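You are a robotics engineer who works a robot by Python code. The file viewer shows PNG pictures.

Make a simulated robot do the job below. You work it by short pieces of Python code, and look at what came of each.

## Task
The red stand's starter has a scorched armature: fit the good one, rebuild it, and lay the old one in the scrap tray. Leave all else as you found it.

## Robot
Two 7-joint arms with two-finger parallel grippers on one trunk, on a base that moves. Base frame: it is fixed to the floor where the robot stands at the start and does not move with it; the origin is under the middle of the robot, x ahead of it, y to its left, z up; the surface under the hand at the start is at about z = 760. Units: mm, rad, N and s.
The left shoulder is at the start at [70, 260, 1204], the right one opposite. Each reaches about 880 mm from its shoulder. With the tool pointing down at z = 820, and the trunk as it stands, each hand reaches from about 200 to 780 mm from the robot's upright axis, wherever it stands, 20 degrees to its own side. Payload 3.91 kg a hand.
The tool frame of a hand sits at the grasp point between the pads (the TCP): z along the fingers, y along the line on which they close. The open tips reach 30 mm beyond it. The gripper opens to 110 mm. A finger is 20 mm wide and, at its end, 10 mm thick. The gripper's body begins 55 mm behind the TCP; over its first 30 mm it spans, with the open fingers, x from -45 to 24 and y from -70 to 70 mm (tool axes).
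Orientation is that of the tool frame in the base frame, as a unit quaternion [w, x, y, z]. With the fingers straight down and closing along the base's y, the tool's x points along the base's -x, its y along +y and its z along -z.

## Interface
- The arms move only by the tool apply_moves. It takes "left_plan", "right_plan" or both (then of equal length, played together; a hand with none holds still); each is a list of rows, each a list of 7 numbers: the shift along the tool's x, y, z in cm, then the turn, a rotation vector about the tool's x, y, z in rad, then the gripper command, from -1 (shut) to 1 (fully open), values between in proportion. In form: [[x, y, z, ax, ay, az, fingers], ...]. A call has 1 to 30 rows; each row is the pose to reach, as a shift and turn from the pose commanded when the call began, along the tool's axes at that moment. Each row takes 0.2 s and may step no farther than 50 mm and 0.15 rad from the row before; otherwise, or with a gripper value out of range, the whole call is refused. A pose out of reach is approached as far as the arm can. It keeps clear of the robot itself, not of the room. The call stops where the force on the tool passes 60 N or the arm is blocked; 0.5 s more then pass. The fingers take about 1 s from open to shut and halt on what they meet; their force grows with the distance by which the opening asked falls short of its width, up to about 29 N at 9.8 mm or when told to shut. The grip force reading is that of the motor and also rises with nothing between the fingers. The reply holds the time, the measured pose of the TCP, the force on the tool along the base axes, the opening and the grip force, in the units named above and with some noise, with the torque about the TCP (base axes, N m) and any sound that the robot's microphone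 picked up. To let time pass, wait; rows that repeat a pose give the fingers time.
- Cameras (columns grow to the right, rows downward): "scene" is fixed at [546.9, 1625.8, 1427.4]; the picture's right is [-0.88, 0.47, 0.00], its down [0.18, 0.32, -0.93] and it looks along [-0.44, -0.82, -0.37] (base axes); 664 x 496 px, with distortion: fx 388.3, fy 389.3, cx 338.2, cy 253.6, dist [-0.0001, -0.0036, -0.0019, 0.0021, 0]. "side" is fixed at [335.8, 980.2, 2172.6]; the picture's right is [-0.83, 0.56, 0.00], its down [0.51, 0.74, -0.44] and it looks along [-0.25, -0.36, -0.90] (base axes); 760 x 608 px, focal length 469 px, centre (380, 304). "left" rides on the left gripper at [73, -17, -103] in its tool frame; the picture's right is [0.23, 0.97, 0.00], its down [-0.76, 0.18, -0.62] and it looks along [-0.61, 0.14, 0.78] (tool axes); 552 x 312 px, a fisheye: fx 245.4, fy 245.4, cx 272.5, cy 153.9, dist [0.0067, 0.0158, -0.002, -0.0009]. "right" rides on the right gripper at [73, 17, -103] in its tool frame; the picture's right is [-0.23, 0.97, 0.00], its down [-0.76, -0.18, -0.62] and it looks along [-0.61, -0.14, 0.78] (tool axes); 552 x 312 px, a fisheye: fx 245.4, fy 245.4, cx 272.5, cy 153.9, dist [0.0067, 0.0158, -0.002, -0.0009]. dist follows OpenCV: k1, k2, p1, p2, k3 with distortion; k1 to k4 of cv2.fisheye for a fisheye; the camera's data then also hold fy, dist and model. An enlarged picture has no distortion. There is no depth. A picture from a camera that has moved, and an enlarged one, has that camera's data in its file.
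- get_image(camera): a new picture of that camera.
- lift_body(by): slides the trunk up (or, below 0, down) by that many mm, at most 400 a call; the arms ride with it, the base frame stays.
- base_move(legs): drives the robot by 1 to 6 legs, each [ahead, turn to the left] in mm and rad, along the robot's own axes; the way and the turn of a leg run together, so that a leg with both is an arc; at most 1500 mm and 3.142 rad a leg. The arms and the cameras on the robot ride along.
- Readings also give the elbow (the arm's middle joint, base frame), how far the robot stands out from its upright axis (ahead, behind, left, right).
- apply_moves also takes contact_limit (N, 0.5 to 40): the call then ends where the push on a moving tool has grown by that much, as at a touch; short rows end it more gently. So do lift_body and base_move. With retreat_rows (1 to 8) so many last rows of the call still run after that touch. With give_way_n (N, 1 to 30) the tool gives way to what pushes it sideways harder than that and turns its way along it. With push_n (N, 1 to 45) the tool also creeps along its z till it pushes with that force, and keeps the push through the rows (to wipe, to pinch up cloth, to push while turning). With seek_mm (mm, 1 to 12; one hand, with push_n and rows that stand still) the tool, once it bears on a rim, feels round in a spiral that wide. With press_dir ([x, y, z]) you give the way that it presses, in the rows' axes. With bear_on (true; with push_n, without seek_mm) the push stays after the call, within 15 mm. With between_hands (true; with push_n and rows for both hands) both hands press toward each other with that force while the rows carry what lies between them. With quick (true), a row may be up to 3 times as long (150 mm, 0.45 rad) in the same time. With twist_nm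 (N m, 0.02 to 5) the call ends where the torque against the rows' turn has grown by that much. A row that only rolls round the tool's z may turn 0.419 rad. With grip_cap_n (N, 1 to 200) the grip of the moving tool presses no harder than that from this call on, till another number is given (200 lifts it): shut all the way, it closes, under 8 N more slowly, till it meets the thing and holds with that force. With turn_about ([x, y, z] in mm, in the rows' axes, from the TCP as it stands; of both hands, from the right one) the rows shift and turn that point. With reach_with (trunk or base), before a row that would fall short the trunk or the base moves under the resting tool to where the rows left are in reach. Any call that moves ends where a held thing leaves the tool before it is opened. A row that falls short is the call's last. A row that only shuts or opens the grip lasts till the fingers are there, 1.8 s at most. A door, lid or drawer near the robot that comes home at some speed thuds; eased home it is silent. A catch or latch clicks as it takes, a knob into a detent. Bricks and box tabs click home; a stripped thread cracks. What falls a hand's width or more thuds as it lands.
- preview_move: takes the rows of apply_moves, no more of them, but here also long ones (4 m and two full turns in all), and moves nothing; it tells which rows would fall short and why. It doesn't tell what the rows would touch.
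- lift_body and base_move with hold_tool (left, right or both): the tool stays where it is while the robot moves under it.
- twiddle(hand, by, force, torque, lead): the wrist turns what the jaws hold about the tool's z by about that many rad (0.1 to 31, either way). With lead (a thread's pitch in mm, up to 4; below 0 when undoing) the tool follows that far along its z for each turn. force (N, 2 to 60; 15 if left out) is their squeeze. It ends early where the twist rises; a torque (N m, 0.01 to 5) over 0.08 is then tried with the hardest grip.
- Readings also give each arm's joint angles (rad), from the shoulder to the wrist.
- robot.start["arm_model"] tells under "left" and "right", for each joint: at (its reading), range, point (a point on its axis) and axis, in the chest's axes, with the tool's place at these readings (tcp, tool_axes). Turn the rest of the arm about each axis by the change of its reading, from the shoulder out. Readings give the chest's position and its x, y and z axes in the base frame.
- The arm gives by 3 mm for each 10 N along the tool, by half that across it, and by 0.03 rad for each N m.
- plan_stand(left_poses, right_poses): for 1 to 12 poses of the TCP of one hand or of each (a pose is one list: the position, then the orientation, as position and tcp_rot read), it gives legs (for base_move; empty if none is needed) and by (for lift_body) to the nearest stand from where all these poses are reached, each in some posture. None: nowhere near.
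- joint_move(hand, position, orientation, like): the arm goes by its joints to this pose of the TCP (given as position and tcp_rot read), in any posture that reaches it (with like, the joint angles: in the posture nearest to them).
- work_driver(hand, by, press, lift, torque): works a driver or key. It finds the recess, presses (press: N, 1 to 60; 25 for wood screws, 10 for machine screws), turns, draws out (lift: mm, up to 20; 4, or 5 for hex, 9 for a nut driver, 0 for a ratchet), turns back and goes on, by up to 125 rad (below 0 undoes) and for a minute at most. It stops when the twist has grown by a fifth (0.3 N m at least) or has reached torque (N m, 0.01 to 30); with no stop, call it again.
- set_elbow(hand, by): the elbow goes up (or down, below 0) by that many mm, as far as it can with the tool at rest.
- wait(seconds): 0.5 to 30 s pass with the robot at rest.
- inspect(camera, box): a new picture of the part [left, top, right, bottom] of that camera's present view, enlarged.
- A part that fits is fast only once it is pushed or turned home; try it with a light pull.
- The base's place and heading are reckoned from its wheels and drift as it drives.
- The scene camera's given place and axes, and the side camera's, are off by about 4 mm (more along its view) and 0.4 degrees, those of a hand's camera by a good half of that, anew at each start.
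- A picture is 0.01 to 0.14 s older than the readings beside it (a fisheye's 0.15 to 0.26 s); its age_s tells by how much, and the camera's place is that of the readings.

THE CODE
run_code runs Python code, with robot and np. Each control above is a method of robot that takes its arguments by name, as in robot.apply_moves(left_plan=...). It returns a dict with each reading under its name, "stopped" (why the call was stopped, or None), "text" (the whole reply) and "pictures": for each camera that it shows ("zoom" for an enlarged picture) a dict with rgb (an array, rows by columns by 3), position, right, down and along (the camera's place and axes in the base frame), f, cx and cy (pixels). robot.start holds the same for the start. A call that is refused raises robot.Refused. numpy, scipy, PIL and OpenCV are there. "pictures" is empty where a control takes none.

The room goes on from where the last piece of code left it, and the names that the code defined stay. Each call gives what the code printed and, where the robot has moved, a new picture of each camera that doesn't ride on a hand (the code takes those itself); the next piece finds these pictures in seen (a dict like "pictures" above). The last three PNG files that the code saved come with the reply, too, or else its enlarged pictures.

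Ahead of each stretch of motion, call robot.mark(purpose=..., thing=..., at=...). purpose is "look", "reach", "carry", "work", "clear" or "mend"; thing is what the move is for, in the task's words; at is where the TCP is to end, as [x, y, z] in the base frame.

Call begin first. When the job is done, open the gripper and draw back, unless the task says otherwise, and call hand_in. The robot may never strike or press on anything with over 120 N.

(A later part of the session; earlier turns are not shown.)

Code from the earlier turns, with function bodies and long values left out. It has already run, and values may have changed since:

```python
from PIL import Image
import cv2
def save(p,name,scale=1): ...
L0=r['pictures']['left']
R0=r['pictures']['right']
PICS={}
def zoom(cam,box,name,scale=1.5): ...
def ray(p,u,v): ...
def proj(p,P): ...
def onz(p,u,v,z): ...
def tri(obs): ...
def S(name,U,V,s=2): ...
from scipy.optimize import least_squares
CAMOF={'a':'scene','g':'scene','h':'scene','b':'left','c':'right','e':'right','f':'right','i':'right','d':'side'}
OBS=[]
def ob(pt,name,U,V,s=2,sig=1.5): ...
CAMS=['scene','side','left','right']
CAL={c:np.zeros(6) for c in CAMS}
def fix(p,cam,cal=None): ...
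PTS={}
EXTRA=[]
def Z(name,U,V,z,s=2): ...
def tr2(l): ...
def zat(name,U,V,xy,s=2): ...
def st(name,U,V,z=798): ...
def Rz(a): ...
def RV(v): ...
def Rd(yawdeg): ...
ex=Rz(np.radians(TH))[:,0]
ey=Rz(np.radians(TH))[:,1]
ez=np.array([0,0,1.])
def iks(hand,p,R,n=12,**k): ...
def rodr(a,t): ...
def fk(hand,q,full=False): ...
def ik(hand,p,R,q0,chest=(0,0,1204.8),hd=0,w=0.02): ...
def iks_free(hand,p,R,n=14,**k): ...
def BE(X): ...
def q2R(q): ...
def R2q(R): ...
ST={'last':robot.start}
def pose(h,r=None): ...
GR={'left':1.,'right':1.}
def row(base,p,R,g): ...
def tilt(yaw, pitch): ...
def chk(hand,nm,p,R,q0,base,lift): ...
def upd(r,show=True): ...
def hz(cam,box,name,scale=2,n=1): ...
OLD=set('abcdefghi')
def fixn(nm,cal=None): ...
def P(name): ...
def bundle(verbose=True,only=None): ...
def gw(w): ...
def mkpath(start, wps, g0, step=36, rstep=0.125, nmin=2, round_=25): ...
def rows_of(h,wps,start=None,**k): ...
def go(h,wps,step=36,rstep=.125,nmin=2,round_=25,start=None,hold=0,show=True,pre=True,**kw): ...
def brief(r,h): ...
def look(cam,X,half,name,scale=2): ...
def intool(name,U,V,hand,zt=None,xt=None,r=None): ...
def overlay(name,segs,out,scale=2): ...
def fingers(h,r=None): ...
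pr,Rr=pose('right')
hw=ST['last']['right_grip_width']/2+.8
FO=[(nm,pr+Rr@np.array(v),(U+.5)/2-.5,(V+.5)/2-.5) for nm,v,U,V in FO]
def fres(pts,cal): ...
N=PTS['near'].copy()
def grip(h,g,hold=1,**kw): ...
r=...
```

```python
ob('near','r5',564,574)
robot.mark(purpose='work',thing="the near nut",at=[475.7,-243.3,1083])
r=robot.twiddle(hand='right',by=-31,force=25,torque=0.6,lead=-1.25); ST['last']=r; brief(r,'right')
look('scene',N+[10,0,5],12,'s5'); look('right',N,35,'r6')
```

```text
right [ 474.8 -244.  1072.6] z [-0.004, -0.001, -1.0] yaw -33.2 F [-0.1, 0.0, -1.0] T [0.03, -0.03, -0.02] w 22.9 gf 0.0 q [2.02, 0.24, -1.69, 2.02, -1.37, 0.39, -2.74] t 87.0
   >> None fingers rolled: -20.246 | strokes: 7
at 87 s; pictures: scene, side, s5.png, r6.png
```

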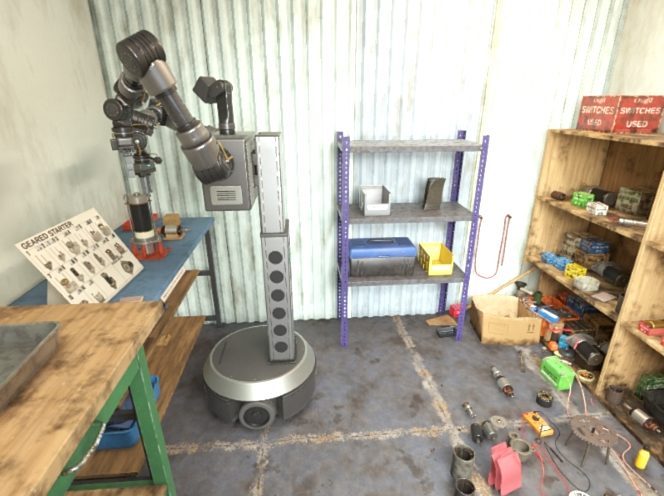

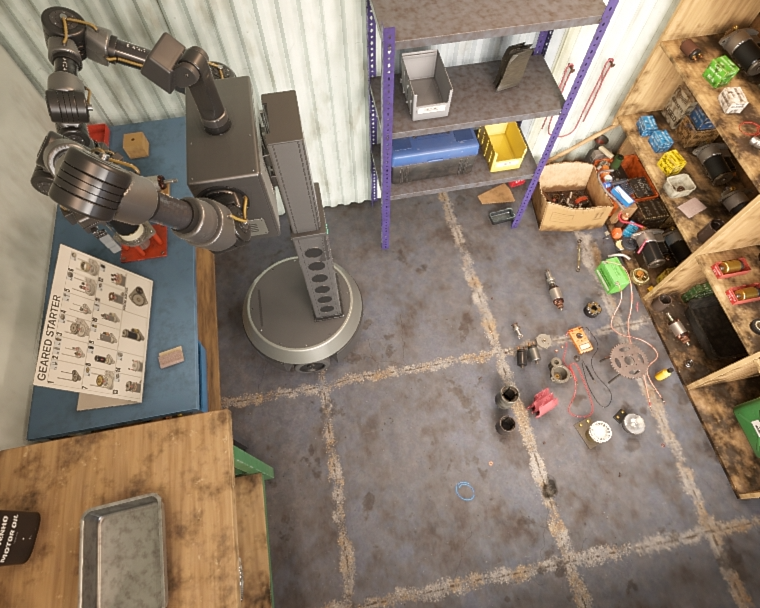

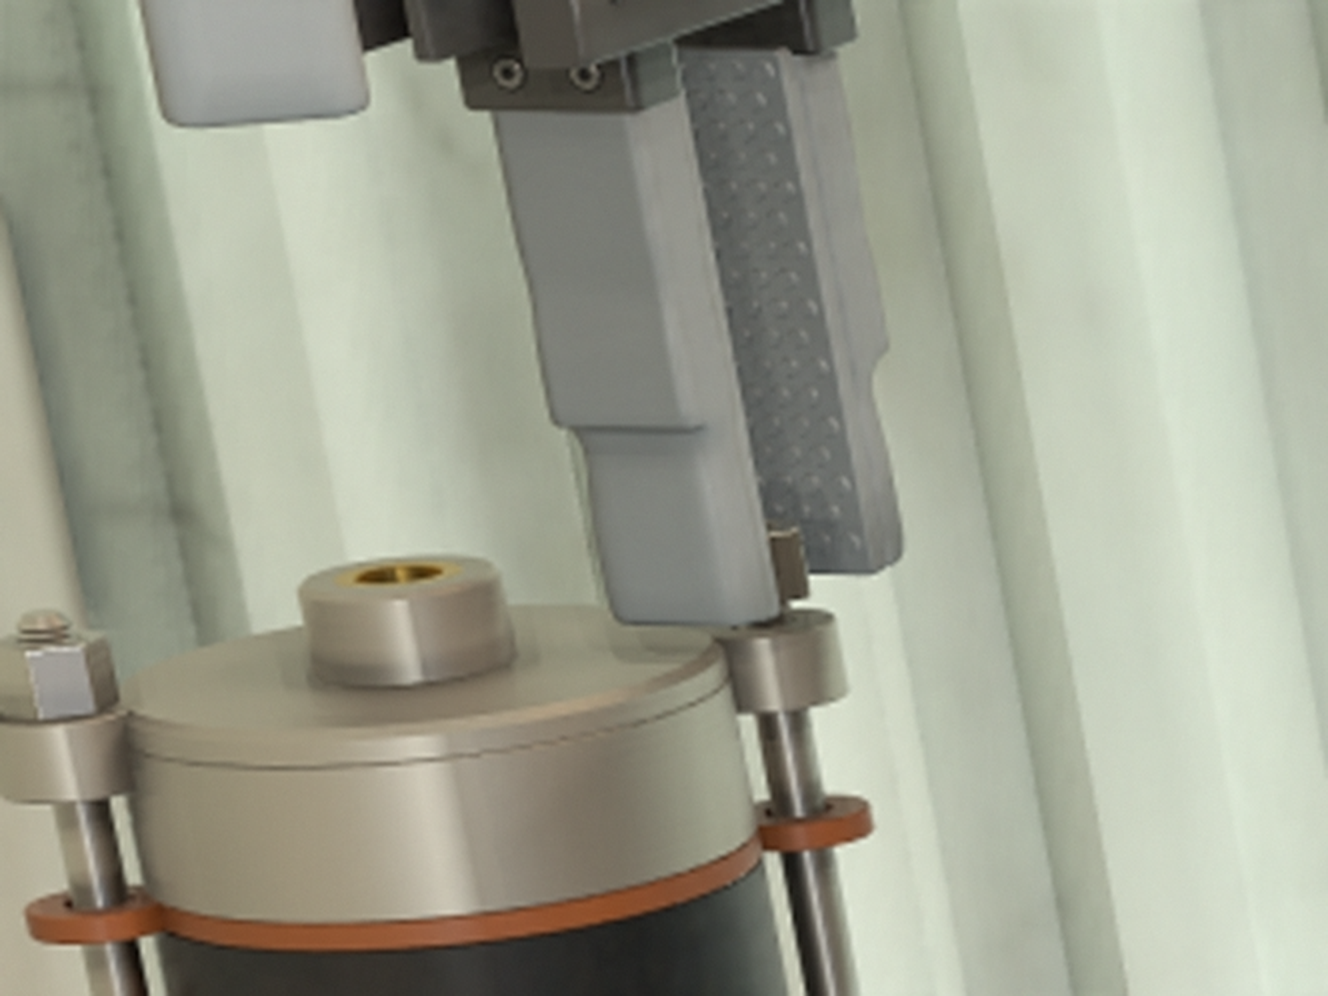

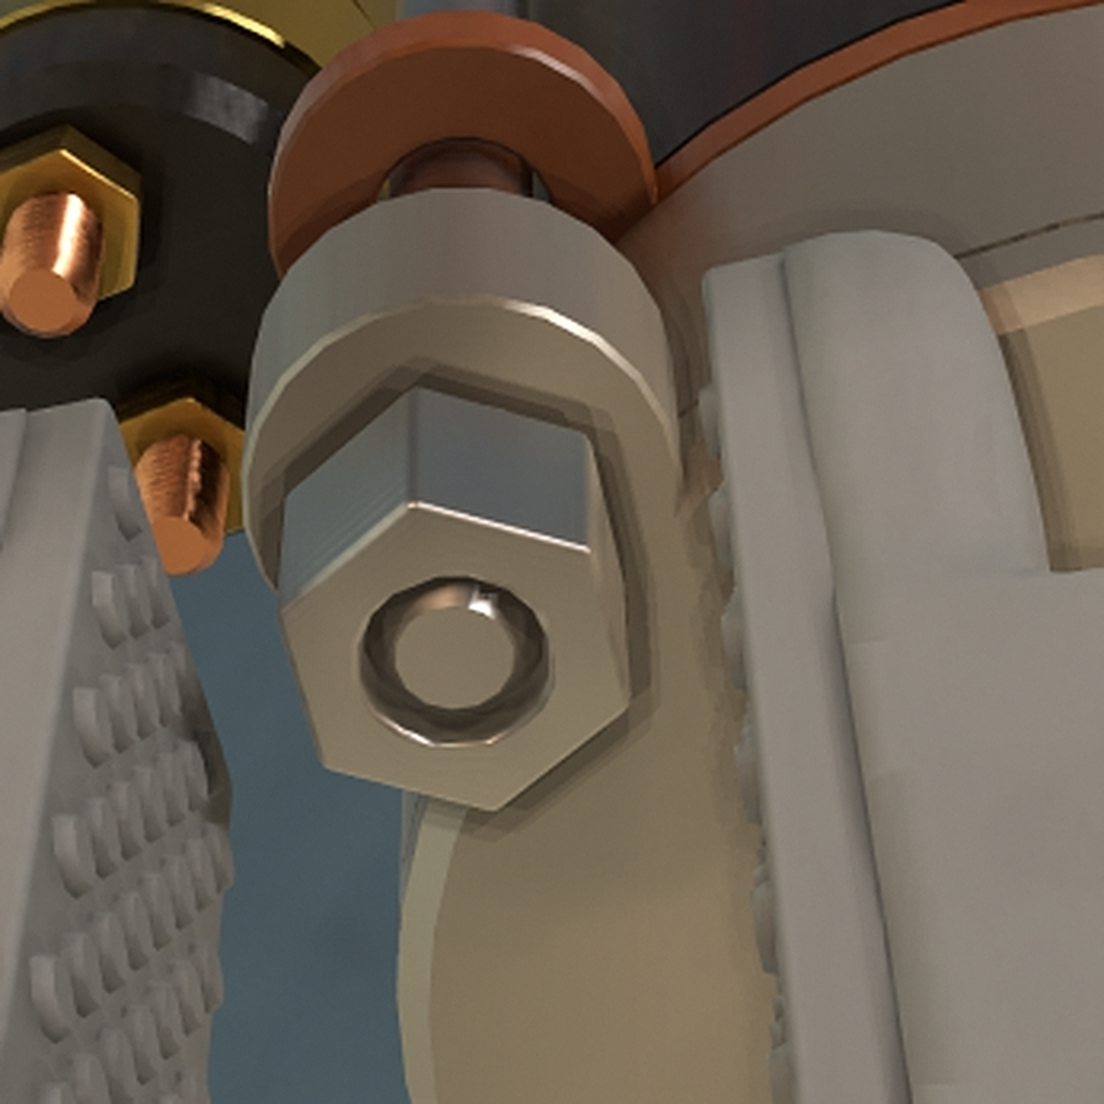

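```python
ob('near','r6',455,656); ob('tN','r6',43,304); ob('tF','r6',183,546)
print(r['text'][-400:])
r=robot.twiddle(hand='right',by=-31,force=20,torque=0.6,lead=-1.25); ST['last']=r; brief(r,'right')
look('scene',N+[10,0,5],12,'s5'); look('right',N+[0,0,5],35,'r7')
```

```text
0.0
right_joint angles: [2.023, 0.236, -1.688, 2.025, -1.367, 0.394, -2.735]
right_elbow: [360.8, -455.3, 1366.7]
trunk travel left (down, up): [-715.0, 225.0]
robot x, y, heading: [109.5, -2.7, -0.412]
stands out: [480.0, 284.0, 455.0, 382.0]
chest position: [112.1, -0.4, 1204.5]
chest axes: [[0.9184, -0.3956, -0.0001], [0.3956, 0.9184, 0.0], [0.0001, 0.0, 1.0]]
fingers rolled: -20.246
strokes: 7
right [ 474.3 -243.4 1078.5] z [0.003, -0.003, -1.0] yaw -42.9 F [-0.2, 0.2, 0.2] T [0.02, 0.01, 0.01] w 14.0 gf 16.7 q [2.11, 0.23, -1.78, 2.04, -1.26, 0.42, -2.55] t 114.8
   >> it has come off its thread and is still held fingers rolled: -6.109 | strokes: 3 | stopped: it has come off its thread and is still held
at 115 s; pictures: scene, side, s5.png, r7.png
```

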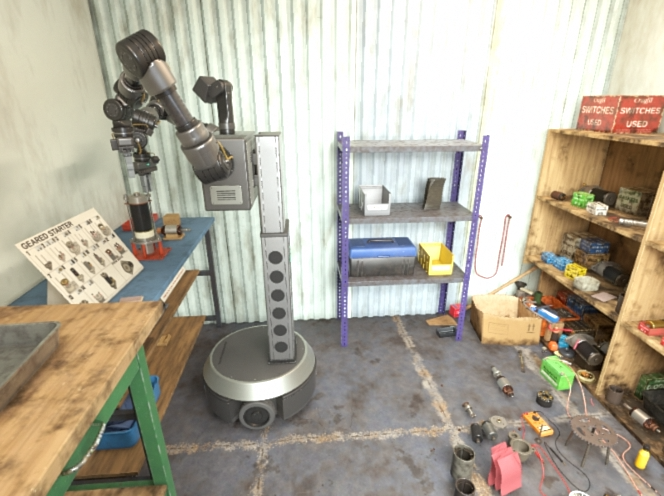

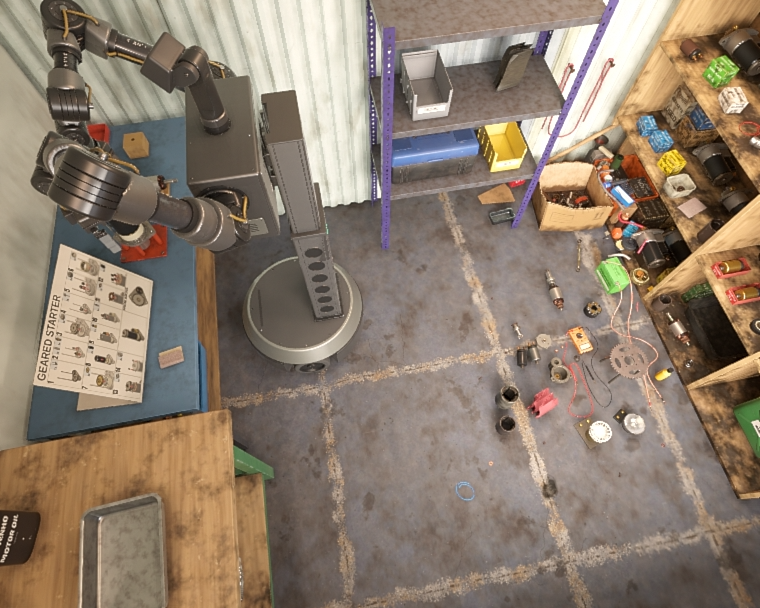

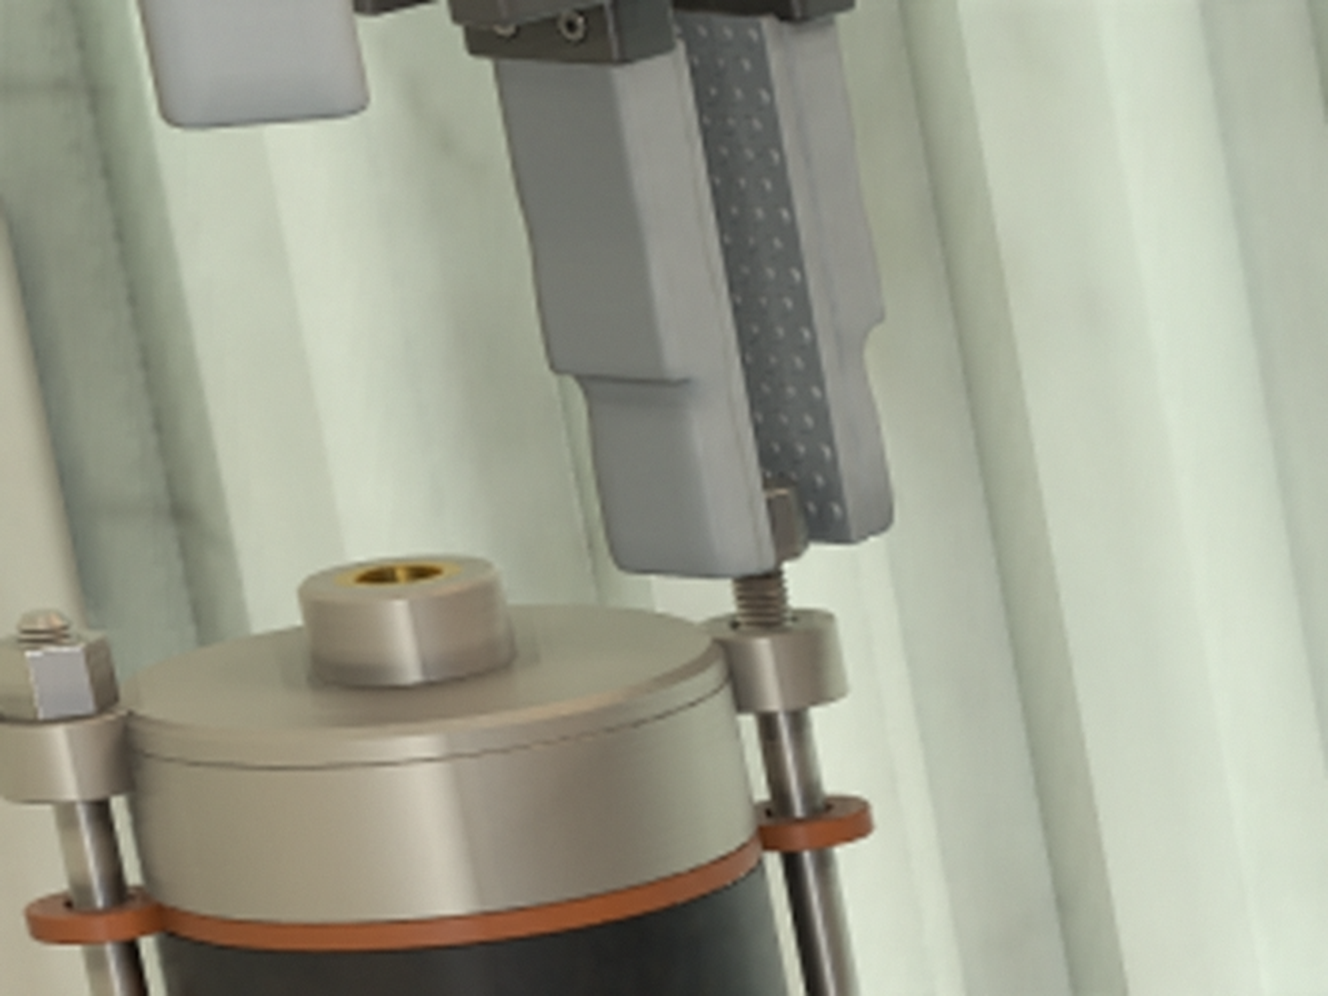

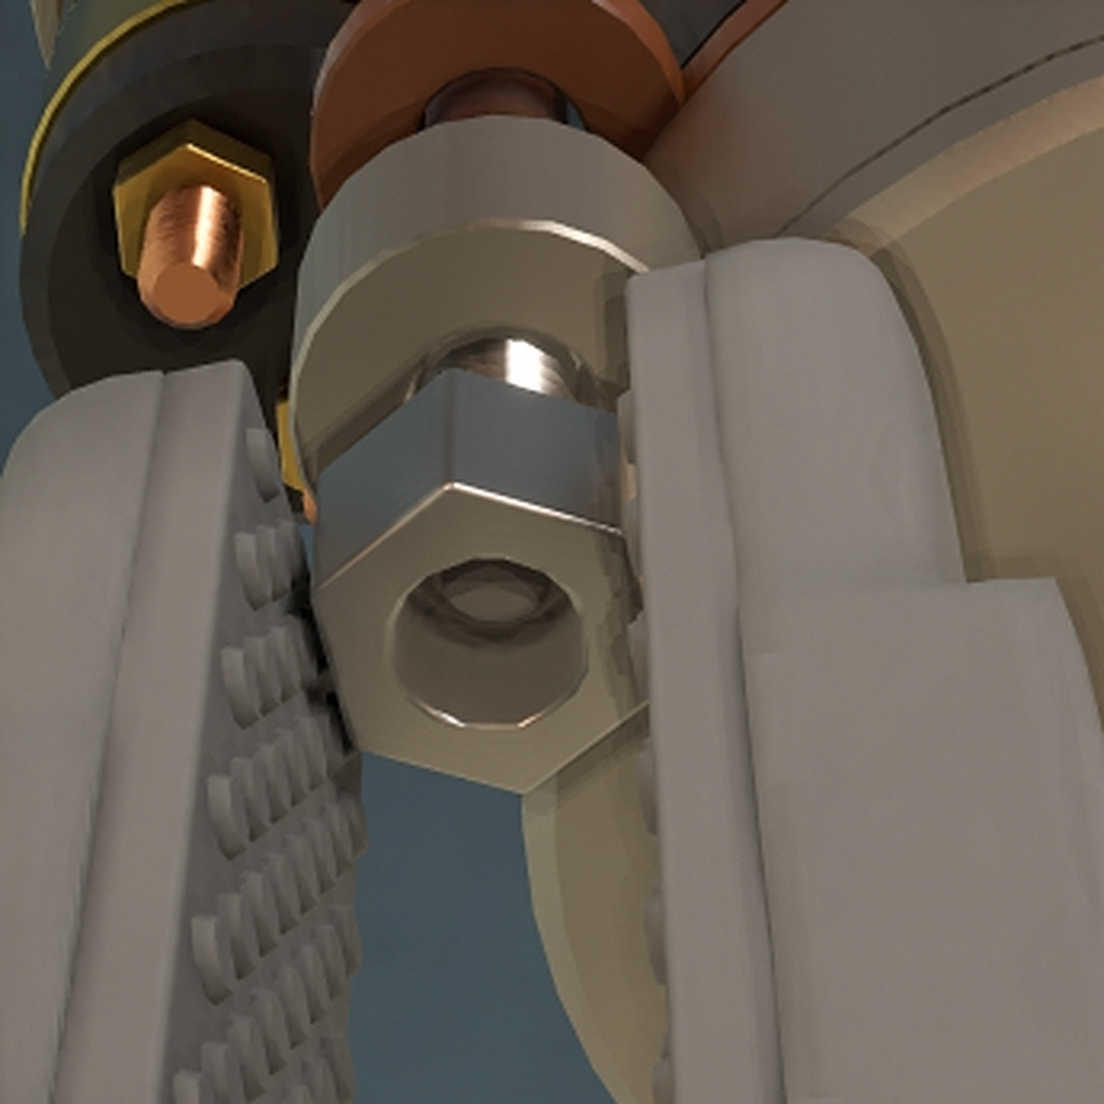

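```python
ob('tN','r7',179,290)
def BW(a,b,z): return a*ex+b*ey+z*ez
GR['right']=-1.
p,R=pose('right'); NUT1=BW(460,-140,0)
robot.mark(purpose='carry',thing='the near nut',at=list(NUT1+[0,0,792]))
r=go('right',[(p+[0,0,28],R,-1),(NUT1+[0,0,1030],Rd(-90),-1),(NUT1+[0,0,900],Rd(-113.6),-1),(NUT1+[0,0,801],Rd(-113.6),-1)],round_=12,step=34)
if r['stopped'] is None:
    r=go('right',[(NUT1+[0,0,788],Rd(-113.6),-1)],step=2.5,contact_limit=3)
look('right',NUT1+[0,0,770],45,'r8')
```

```text
right [ 365.8 -313.8  801.3] z [0.002, -0.006, -1.0] yaw -113.6 F [-0.6, 0.0, 0.1] T [-0.04, 0.03, 0.02] w 13.9 gf 29.3 q [1.49, 0.42, -2.09, 2.21, -1.15, -0.38, -1.4] t 118.4
   >> None right joints allow a turn about the tool's z of: [4.363, -1.571]
right [ 365.3 -311.3  789.7] z [0.006, 0.002, -1.0] yaw -113.5 F [0.7, -0.9, -0.4] T [0.02, 0.02, 0.0] w 13.9 gf 29.3 q [1.47, 0.42, -2.1, 2.19, -1.14, -0.4, -1.44] t 120.4
   >> stopped in row 7 (right hand): the force on the tool changed by as much as was asked; the commanded pose now lies on the row's line, as far along as the tool got right joints allow a turn about the tool's z of: [4.363, -1.571] | stopped in row 7 (right hand): the force on the tool changed by as much as was asked; the commanded pose now lies on the row's line, as far along as the tool got
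at 120 s; pictures: scene, side, r8.png
```

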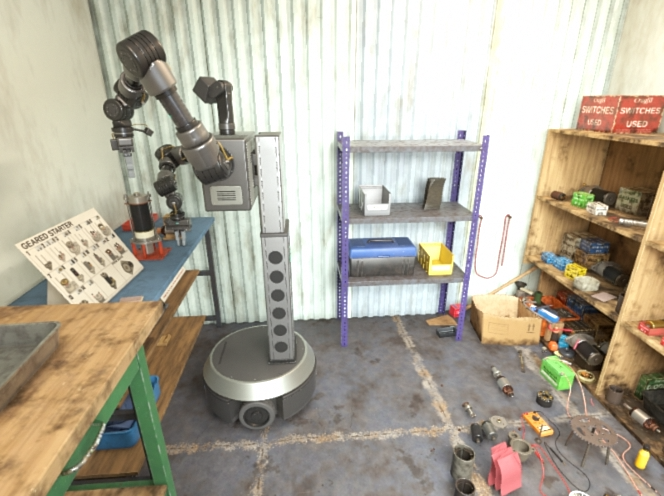

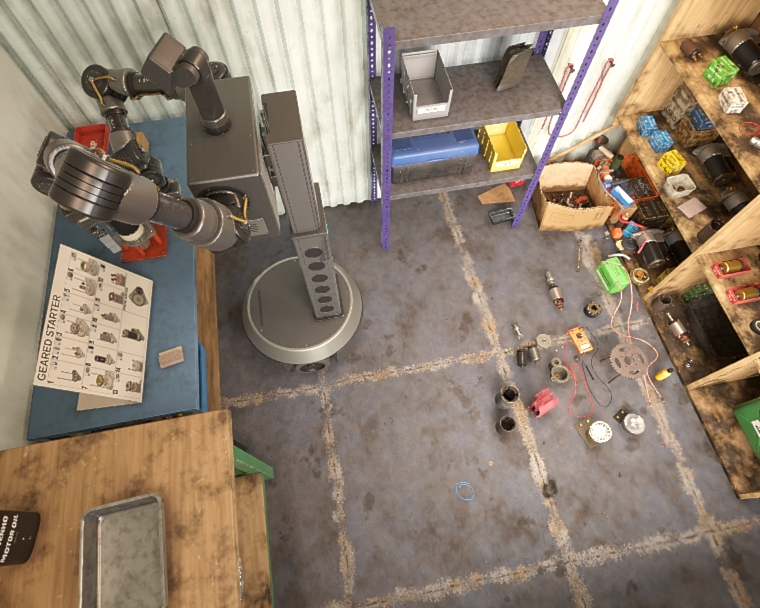

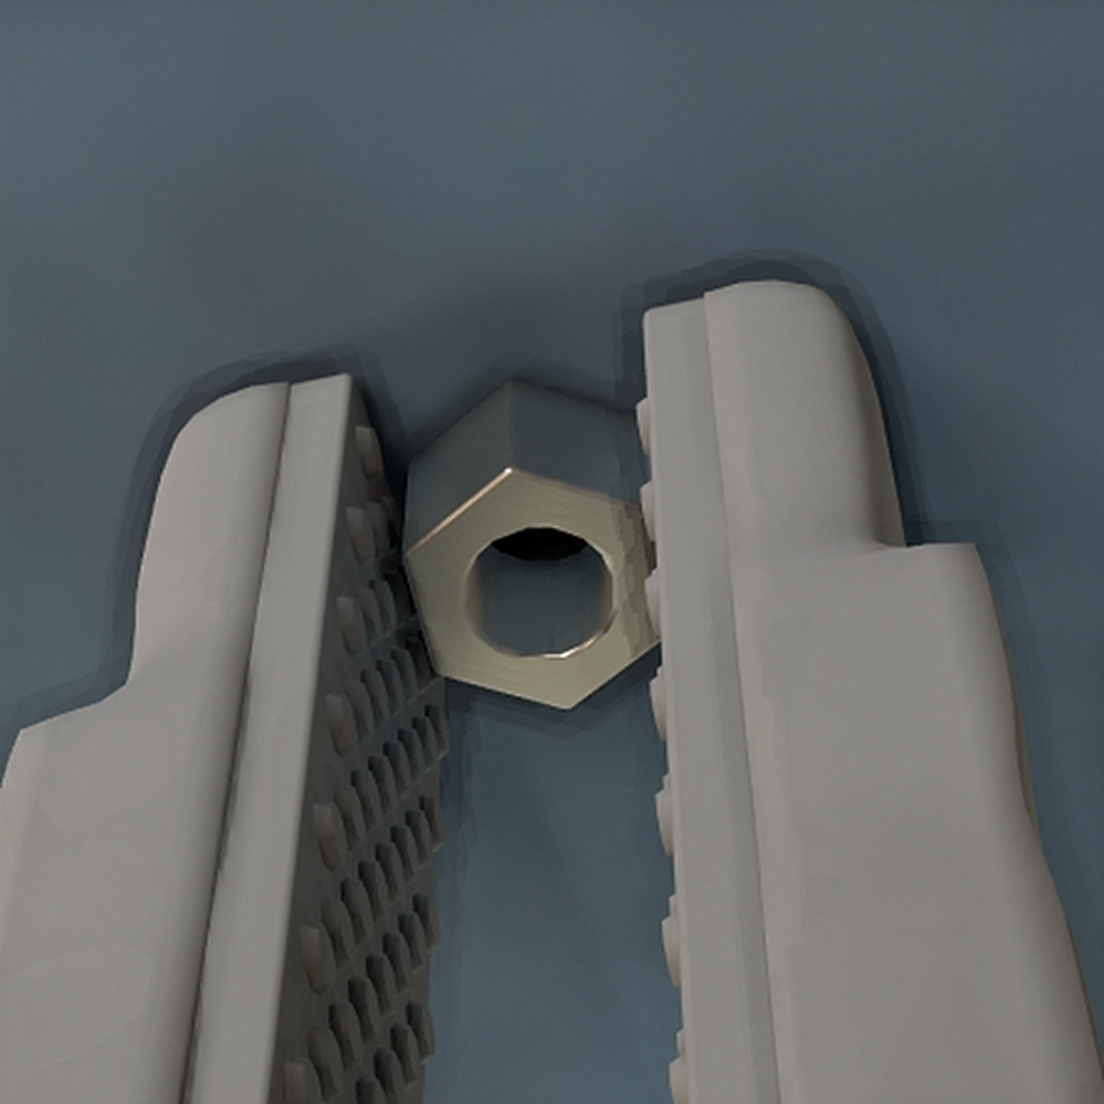

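```python
PARK={'nut1':pose('right')}
bundle(only=['near','far','boss'])
N=PTS['near'].copy(); F_=PTS['far'].copy()
robot.mark(purpose='clear',thing='the near nut',at=list(NUT1+[0,0,830]))
r=grip('right',gw(26))
p,R=pose('right')
robot.mark(purpose='reach',thing='the far nut',at=[F_[0],F_[1],1068.6])
r=go('right',[(p+[0,0,120],R,gw(26)),(p+[10,10,270],Rd(-140),gw(26)),(np.array([470,-275,1125]),Rd(-160),gw(26)),([F_[0],F_[1],1120],Rd(-173.6),gw(24)),([F_[0],F_[1],1098],Rd(-173.6),gw(24))],round_=35)
look('right',F_+[-15,0,0],60,'r9'); look('scene',N+[50,0,5],16,'s5')
```

```text
scene [ 1.8   1.35 10.57] [ 0.    0.17 -0.05] sd [2.96 3.32 4.39] [0.1  0.09 0.09]
side [-0.19  1.14 -1.85] [-0.12 -0.   -0.08] sd [3.18 3.14 3.66] [0.1  0.1  0.13]
left [1.32 0.99 5.95] [-0.1   0.02  0.31] sd [0.98 0.89 0.72] [0.1  0.12 0.14]
right [ 0.27  1.57 -4.72] [-0.08 -0.13 -0.21] sd [0.31 0.34 0.7 ] [0.07 0.08 0.09]
drift [ 0.94 -1.03  0.55] [-0.04 -0.02  0.1 ] sd [0.67 1.01 0.43] [0.05 0.05 0.12]
boss [ 519.95 -239.57 1050.56] [0.24 0.34 0.33]
far [ 564.63 -234.32 1050.7 ] [0.28 0.36 0.33]
near [ 475.   -244.98 1050.84] [0.22 0.29 0.31]
rms 0.8840856797768795 [('boss', 'b', [2.6, 0.8]), ('crFL', 'b', [-3.7, -2.5])]
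right [ 365.6 -311.4  789.5] z [-0.002, 0.006, -1.0] yaw -113.5 F [-0.6, -0.3, -0.4] T [0.02, 0.0, 0.02] w 25.7 gf 0.0 q [1.47, 0.43, -2.1, 2.18, -1.13, -0.39, -1.44] t 121.2
   >> None right joints allow a turn about the tool's z of: [4.363, -1.571]
right [ 563.9 -234.9 1098.1] z [0.002, -0.002, -1.0] yaw -173.3 F [0.3, -0.6, 1.0] T [0.01, -0.01, -0.02] w 24.3 gf 0.1 q [2.15, 0.06, -1.93, 1.61, -1.22, 0.56, -0.54] t 125.2
   >> None right joints allow a turn about the tool's z of: [3.491, -2.793]
at 125 s; pictures: scene, side, r9.png, s5.png
```

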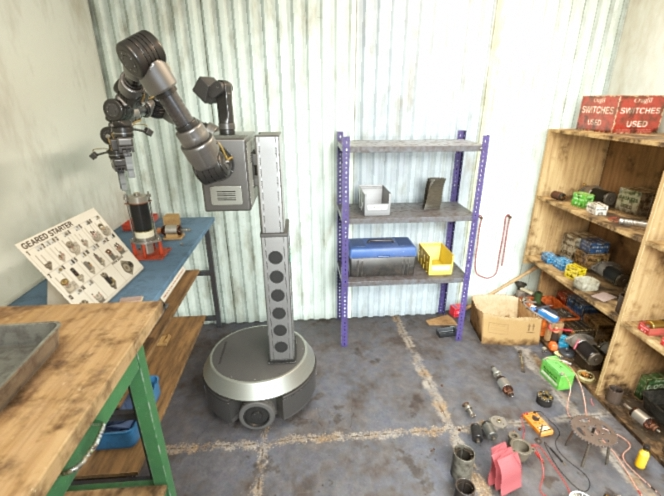

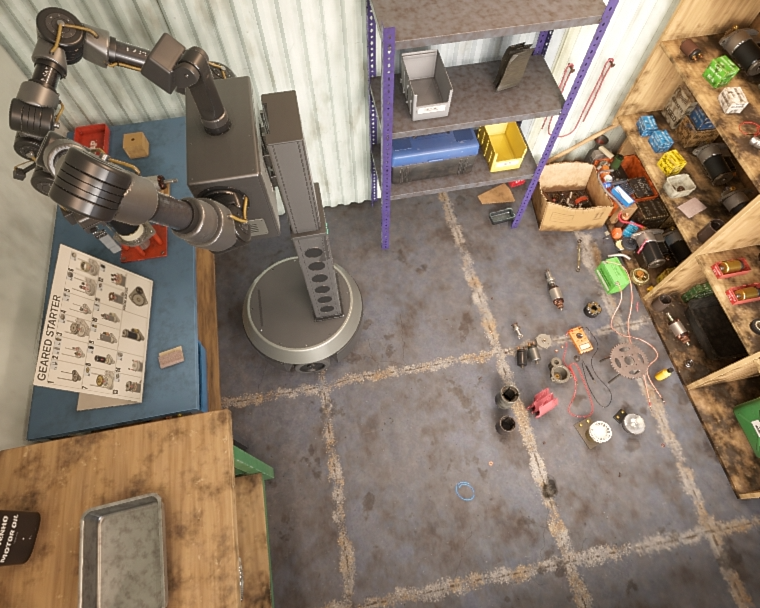

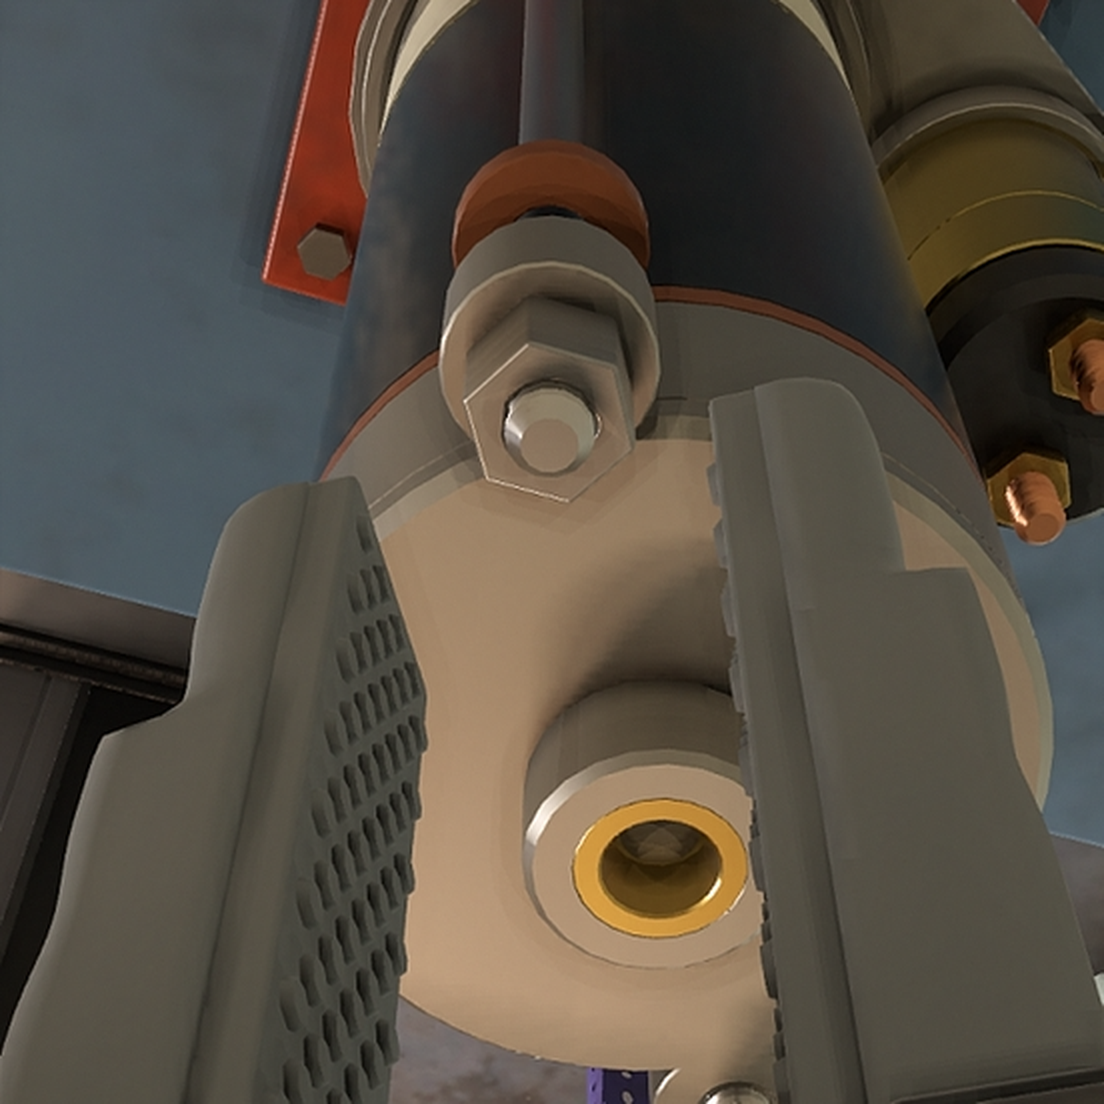

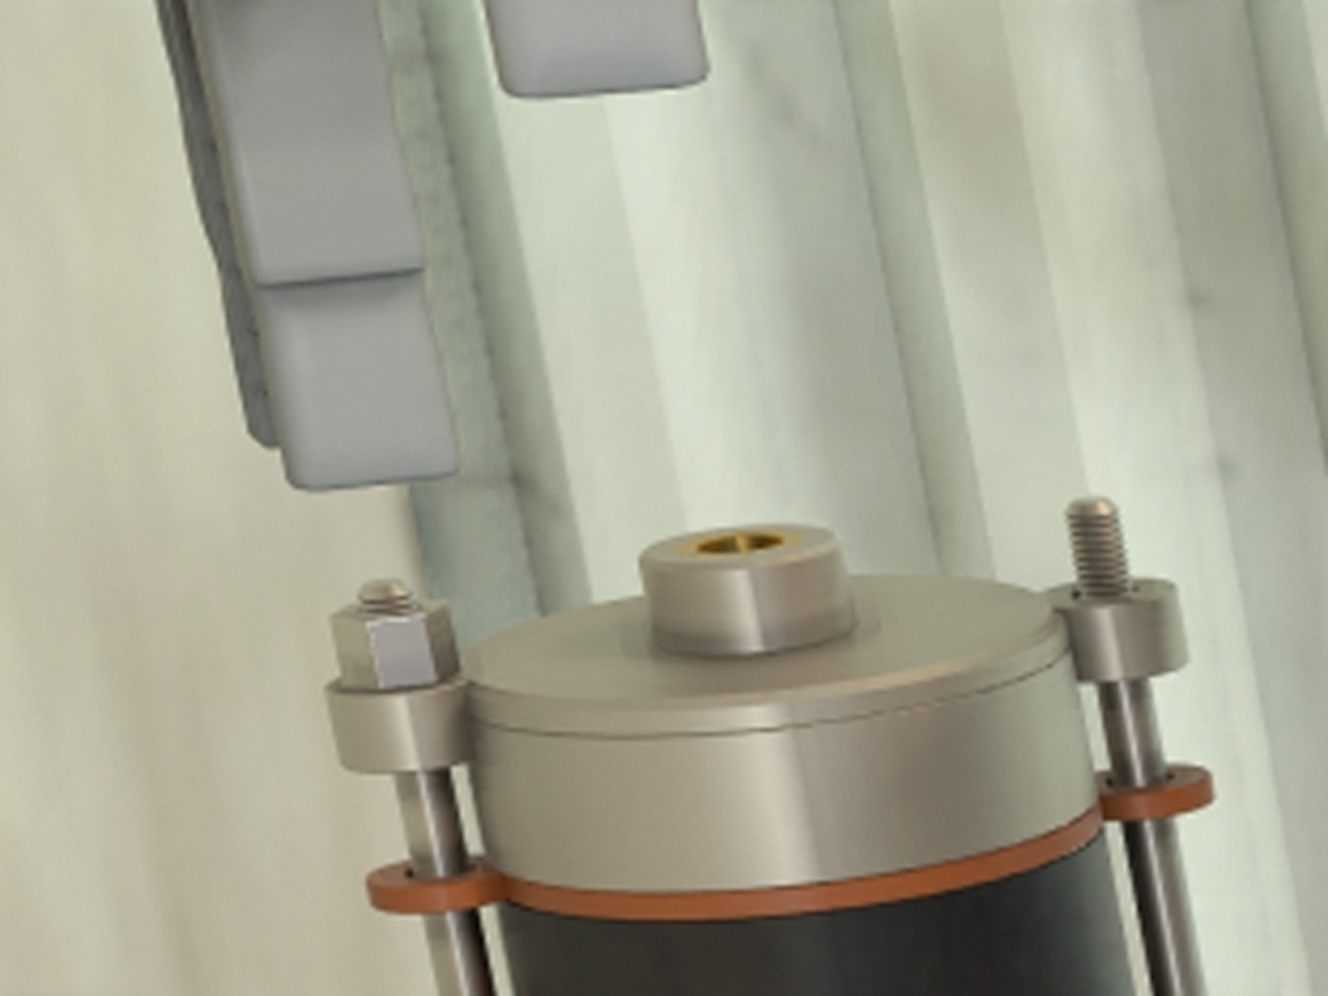

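```python
for a_ in [('far','r9',548,445),('boss','r9',660,867),('bFL','r9',322,252),('tN','r9',1040,526)]: ob(*a_)
# nominal camera in the tool frame, from the start
NOM={}
for h,pp in (('left',L0),('right',R0)):
    p0,Rt=pose(h,robot.start); Rc=np.stack([pp['right'],pp['down'],pp['along']],1); NOM[h]=(Rt.T@(pp['position']-p0),Rt.T@Rc); print(h,NOM[h][0]); print(np.round(NOM[h][1].T,4).tolist())
def campose(h,pp):
    Rc=np.stack([pp['right'],pp['down'],pp['along']],1); Rt=Rc@NOM[h][1].T; return pp['position']-Rt@NOM[h][0],Rt
pc,Rc=campose('right',PICS['r9']); print('from camera',pc,np.round(Rc[:,2],4).tolist()); p,R=pose('right'); print('reading',p,np.round(R[:,2],4).tolist())
for nm in ('r1','r4','r5','r6','r7','r8'):
    pc,Rc=campose('right',PICS[nm]); print(nm,pc,np.round(Rc[:,2],4).tolist())
bundle(only=['near','far','boss'])
```

```text
left [  73.5  -15.8 -103.5]
[[0.2277, 0.9738, 0.002], [-0.7613, 0.1793, -0.6231], [-0.6071, 0.1404, 0.7821]]
right [  72.83   16.45 -103.3 ]
[[-0.2261, 0.9742, 0.0002], [-0.7621, -0.1766, -0.623], [-0.6068, -0.141, 0.7822]]
from camera [ 563.44 -236.63 1099.37] [0.0016, -0.0022, -1.0]
reading [ 563.9 -234.9 1098.1] [0.0021, -0.0019, -1.0]
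r1 [ 500.63 -294.45 1245.32] [-0.0031, 0.0028, -0.9999]
r4 [ 474.91 -245.04 1104.89] [0.0001, 0.0012, -0.9999]
r5 [ 473.24 -244.94 1069.99] [-0.0031, 0.0003, -0.9999]
r6 [ 474.31 -246.09 1072.27] [-0.0038, 0.0008, -1.0]
r7 [ 474.48 -244.71 1076.99] [0.0047, -0.0046, -1.0]
r8 [ 365.22 -312.04  789.17] [0.0037, 0.0028, -1.0]
scene [ 0.46  1.17 11.56] [ 0.    0.2  -0.04] sd [2.89 3.3  4.33] [0.1  0.08 0.08]
side [-0.56  0.92 -1.32] [-0.13  0.   -0.07] sd [3.17 3.11 3.62] [0.1  0.1  0.13]
left [0.82 0.88 6.14] [-0.11  0.02  0.35] sd [0.96 0.88 0.71] [0.1  0.12 0.14]
right [ 0.18  1.03 -4.96] [-0.1  -0.14 -0.19] sd [0.27 0.31 0.66] [0.05 0.07 0.08]
drift [ 1.11 -1.01  0.59] [-0.03 -0.02  0.03] sd [0.66 0.97 0.43] [0.05 0.05 0.12]
boss [ 519.56 -240.13 1050.55] [0.22 0.24 0.33]
far [ 564.15 -234.86 1050.79] [0.25 0.25 0.33]
near [ 474.63 -245.38 1050.88] [0.2  0.22 0.32]
rms 0.8810134295298434 [('boss', 'b', [2.5, 0.8]), ('boss', 'c', [-3.1, -0.8]), ('bFL', 'c', [-2.6, -0.0]), ('crFL', 'b', [-3.7, -2.5])]
at 125 s; pictures: none, as the robot has not moved
```

```python
def _nom(s):
    al=np.array([-0.607,s*0.1407,0.7822]); ri=np.array([s*0.2269,0.974,0]); al/=np.linalg.norm(al); ri-=al*(ri@al); ri/=np.linalg.norm(ri); return np.stack([ri,np.cross(al,ri),al],1)
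NOM={'left':(np.array([73,-17,-103.]),_nom(1)),'right':(np.array([73,17,-103.]),_nom(-1))}
def gkey(nm): return (CAMOF[nm],)+tuple(np.round(PICS[nm]['position'],1))
GC={}
def orth(R):
    U_,_,Vt=np.linalg.svd(R); return U_@Vt
_TP={}
def toolp(nm,gc=None):
    g=gkey(nm); h=CAMOF[nm]
    if g not in _TP:
        pp=PICS[nm]; Rt=orth(np.stack([pp['right'],pp['down'],pp['along']],1))@NOM[h][1].T; _TP[g]=(pp['position']-Rt@NOM[h][0],Rt)
    p,R=_TP[g]; x=(GC if gc is None else gc).get(g)
    return (p,R) if x is None else (p+x[:3],RV(x[3:])@R)
def camat(h,p,R,base,cal=None):
    x=(CAL if cal is None else cal)[h]; Rc=R@NOM[h][1]; q=dict(base); q['position']=p+R@NOM[h][0]+Rc@x[:3]; q['right'],q['down'],q['along']=(Rc@RV(x[3:])).T; return q
def fixn(nm,cal=None,gc=None):
    cal=CAL if cal is None else cal; h=CAMOF[nm]
    q=camat(h,*toolp(nm,gc),PICS[nm],cal) if h in NOM else fix(PICS[nm],h,cal)
    if nm in OLD or h not in NOM:
        x=cal['drift']; R=RV(x[3:]); c=np.array([110,0,1204.]); q['position']=R@(q['position']-c)+c+x[:3]
        for k in('right','down','along'): q[k]=R@q[k]
    return q
def P(name): return fixn(name)
def PT(name): return camat(CAMOF[name],np.zeros(3),np.eye(3),PICS[name])   # camera in the tool frame
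TOB=[]
def tob(nm,ref,sx,sy,w,U,V,sg=.25): TOB.append((nm,ref,sx,sy,w,(U+.5)/2-.5,(V+.5)/2-.5,sg))
for nm,w,a_,b_ in [('r4',30.5,(468,464),(909,367)),('r9',24.3,(357,476),(709,401)),('r8',13.9,(351,374),(645,312)),('r6',22.9,(107,398),(703,272))]:
    tob(nm,nm,1,-1,w,*a_); tob(nm,nm,1,1,w,*b_)
tob('s3','r4',-1,-1,30.5,607,481,.5); tob('s3','r4',-1,1,30.5,803,477,.5); tob('l3','r4',-1,1,30.5,370,657,.5); tob('l3','r4',-1,-1,30.5,400,826,.5)
if fres in EXTRA: EXTRA.remove(fres)
FING=np.array([10,.8,30.])
def bundle(verbose=True,only=None):
    global FING
    names=sorted({o[0] for o in OBS if sum(1 for q in OBS if q[0]==o[0])>1})
    obs=[o for o in OBS if o[0] in names]; K=CAMS+['drift']; n0=6*len(K)
    grps=sorted({gkey(n) for n in [o[1] for o in obs]+[t[1] for t in TOB] if CAMOF[n] in NOM}); n1=n0+3*len(names)
    x0=np.concatenate([CAL[c] for c in K]+[PTS[n] if n in PTS else tri([(P(o[1]),o[2],o[3]) for o in obs if o[0]==n])[0] for n in names]+[GC.get(g,np.zeros(6)) for g in grps]+[FING])
    def unpack(x): return {c:x[6*i:6*i+6] for i,c in enumerate(K)},{n:x[n0+3*i:n0+3+3*i] for i,n in enumerate(names)},{g:x[n1+6*i:n1+6*i+6] for i,g in enumerate(grps)}
    bypic={}
    for j,o in enumerate(obs): bypic.setdefault(o[1],[]).append(j)
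    def res(x):
        cal,pts,gc=unpack(x); out=np.zeros((len(obs),2)); cache={}
        for nm,js in bypic.items():
            p=cache[nm]=fixn(nm,cal,gc)
            X=np.array([pts[obs[j][0]] for j in js]); dist=np.linalg.norm(X-p['position'],axis=1)
            s=np.hypot([obs[j][4] for j in js],p['f']*0.1/dist)
            out[js]=(proj(p,X)-[obs[j][2:4] for j in js])/s[:,None]
        out=list(out.ravel()); fg=x[-3:]
        for nm,ref,sx,sy,w,u,v,sg in TOB:
            if nm not in cache: cache[nm]=fixn(nm,cal,gc)
            p=cache[nm]; t,R=toolp(ref,gc); X=t+R@np.array([sx*fg[0],sy*(w/2+fg[1]),fg[2]])
            out+=list((proj(p,X)[0]-[u,v])/(p['f']*sg/np.linalg.norm(X-p['position'])))
        out+=list((fg-[10,.8,30])/[.4,.5,.4])
        for c in CAMS:
            k=1 if c in('scene','side') else .55
            out+=list(cal[c][:3]/(np.array([4,4,6])*k))+list(cal[c][3:]/(np.radians(.4)*k))
        out+=list(cal['drift']/[3,3,.5,.001,.001,.01])
        out+=list((x[n1:-3].reshape(-1,6)/[.6,.6,.6,.002,.002,.002]).ravel())
        for fn in EXTRA: out+=list(np.atleast_1d(fn(pts,cal)))
        return np.array(out)
    s=least_squares(res,x0,x_scale='jac',loss='soft_l1',f_scale=2.5,max_nfev=15)
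    cal,pts,gc=unpack(s.x); CAL.update(cal); PTS.update(pts); GC.update(gc); FING=s.x[-3:]
    C=np.linalg.inv(s.jac.T@s.jac); sd=np.sqrt(np.diag(C))
    if verbose:
        for i,c in enumerate(K): print(c,cal[c][:3],np.degrees(cal[c][3:]),'sd',sd[6*i:6*i+3],np.degrees(sd[6*i+3:6*i+6]))
        for i,n in enumerate(names):
            if only is None or n in only: print(n,pts[n],sd[n0+3*i:n0+3+3*i])
        rr_=res(s.x); r=rr_[:2*len(obs)].reshape(-1,2)
        print('fing',FING,'tob',np.abs(rr_[2*len(obs):2*len(obs)+2*len(TOB)]).max().round(1),'rms',np.sqrt((r**2).mean()),[(o[0],o[1],rr.round(1).tolist()) for o,rr in zip(obs,r) if abs(rr).max()>2.5])
bundle(only=['near','far','boss','bFL'])
RD={'r1':[501.2,-292.6,1245.2],'r4':[476.9,-242.9,1104.7],'r5':[475.9,-244,1069.1],'r6':[474.8,-244,1072.6],'r7':[474.3,-243.4,1078.5],'r9':[563.9,-234.9,1098.1]}
for nm in RD:
    t,R=toolp(nm); print(nm,'corr',GC[gkey(nm)][:3],GC[gkey(nm)][3:]*1000,'tool',t,'reading-tool',RD[nm]-t, 'stud in tool',R.T@(PTS['far' if nm=='r9' else 'near']-t))
```

```text
scene [ 1.71  0.78 10.37] [0.01 0.2  0.03] sd [3.09 3.3  4.55] [0.1  0.09 0.09]
side [-0.03 -0.15 -2.86] [-0.14 -0.   -0.01] sd [3.2  3.12 3.75] [0.1  0.1  0.13]
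left [0.18 0.63 3.32] [-0.16  0.    0.32] sd [1.12 1.   0.96] [0.12 0.14 0.15]
right [ 0.14  1.14 -6.09] [-0.12 -0.15 -0.2 ] sd [0.24 0.42 0.72] [0.07 0.09 0.1 ]
drift [ 1.25 -1.03  0.19] [-0.01  0.01  0.13] sd [0.85 1.2  0.44] [0.05 0.05 0.14]
bFL [ 475.52 -174.11  770.06] [0.46 0.49 1.09]
boss [ 518.99 -240.33 1051.43] [0.3  0.32 0.66]
far [ 563.65 -235.02 1051.64] [0.34 0.34 0.67]
near [ 474.06 -245.64 1051.74] [0.29 0.31 0.66]
fing [ 9.49  0.95 30.05] tob 1.1 rms 0.8460200781024522 [('boss', 'b', [2.9, 0.6]), ('boss', 'c', [-3.1, -0.9]), ('crFL', 'b', [-3.6, -2.5])]
r1 corr [-0.89  0.2  -0.04] [-0.92  0.17  0.8 ] tool [ 500.35 -294.19 1245.56] reading-tool [ 0.85  1.59 -0.36] stud in tool [-43.07  33.71 193.97]
r4 corr [0.17 0.   0.31] [ 1.31 -0.42  0.94] tool [ 475.68 -245.13 1105.48] reading-tool [ 1.22  2.23 -0.78] stud in tool [ 1.24  1.28 53.74]
r5 corr [ 0.16 -0.63 -0.23] [-0.12 -0.03 -0.  ] tool [ 474.   -245.66 1070.04] reading-tool [ 1.9   1.66 -0.94] stud in tool [-0.07 -0.1  18.3 ]
r6 corr [ 0.01  0.97 -0.32] [-0.44  0.01 -0.84] tool [ 474.13 -245.7  1072.24] reading-tool [0.67 1.7  0.36] stud in tool [ 0.01  0.06 20.5 ]
r7 corr [ 0.06 -0.38  0.18] [-0.72 -0.11  0.  ] tool [ 474.25 -245.61 1077.46] reading-tool [0.05 2.21 1.04] stud in tool [ 0.29 -0.11 25.72]
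r9 corr [0.38 0.07 0.11] [-0.08 -0.7   0.83] tool [ 563.61 -236.   1099.77] reading-tool [ 0.29  1.1  -1.67] stud in tool [ 0.04 -1.06 48.12]
at 125 s; pictures: none, as the robot has not moved
```

```python
OFF=np.array([0.8,1.75,-0.4])  # reading frame minus picture frame
def rel(h,d,g=None,rv=(0,0,0),step=16,rstep=.1,hold=0,nmin=2,**kw):
    g=GR[h] if g is None else g; I=(np.zeros(3),np.eye(3))
    return go(h,[(d,RV(rv),g)],step=step,rstep=rstep,start=I,hold=hold,nmin=nmin,**kw)
r=rel('right',[0,-1.0,29.6],gw(22))
assert r['stopped'] is None and abs(r['right_ft_force'][2])<3
robot.mark(purpose='work',thing="the far nut",at=[564.5,-233.3,1078])
r=robot.twiddle(hand='right',by=-31,force=25,torque=0.6,lead=-1.25); ST['last']=r; brief(r,'right')
look('scene',F_+[-10,0,5],12,'s5'); look('right',F_,35,'r10')
```

```text
right [ 564.2 -234.3 1067.8] z [0.002, -0.002, -1.0] yaw -173.3 F [-0.2, 0.2, 1.1] T [0.01, 0.01, -0.02] w 22.5 gf 0.0 q [2.09, 0.06, -1.94, 1.63, -1.2, 0.5, -0.52] t 126.3
   >> None right joints allow a turn about the tool's z of: [3.491, -2.793]
right [ 564.4 -234.9 1072. ] z [-0.001, 0.004, -1.0] yaw -32.6 F [0.3, -0.8, 0.0] T [0.03, -0.02, 0.0] w 22.9 gf 0.1 q [2.14, 0.04, -2.01, 1.64, -1.11, 0.55, -2.95] t 195.2
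   >> None fingers rolled: -18.151 | strokes: 7
at 195 s; pictures: scene, side, s5.png, r10.png
```

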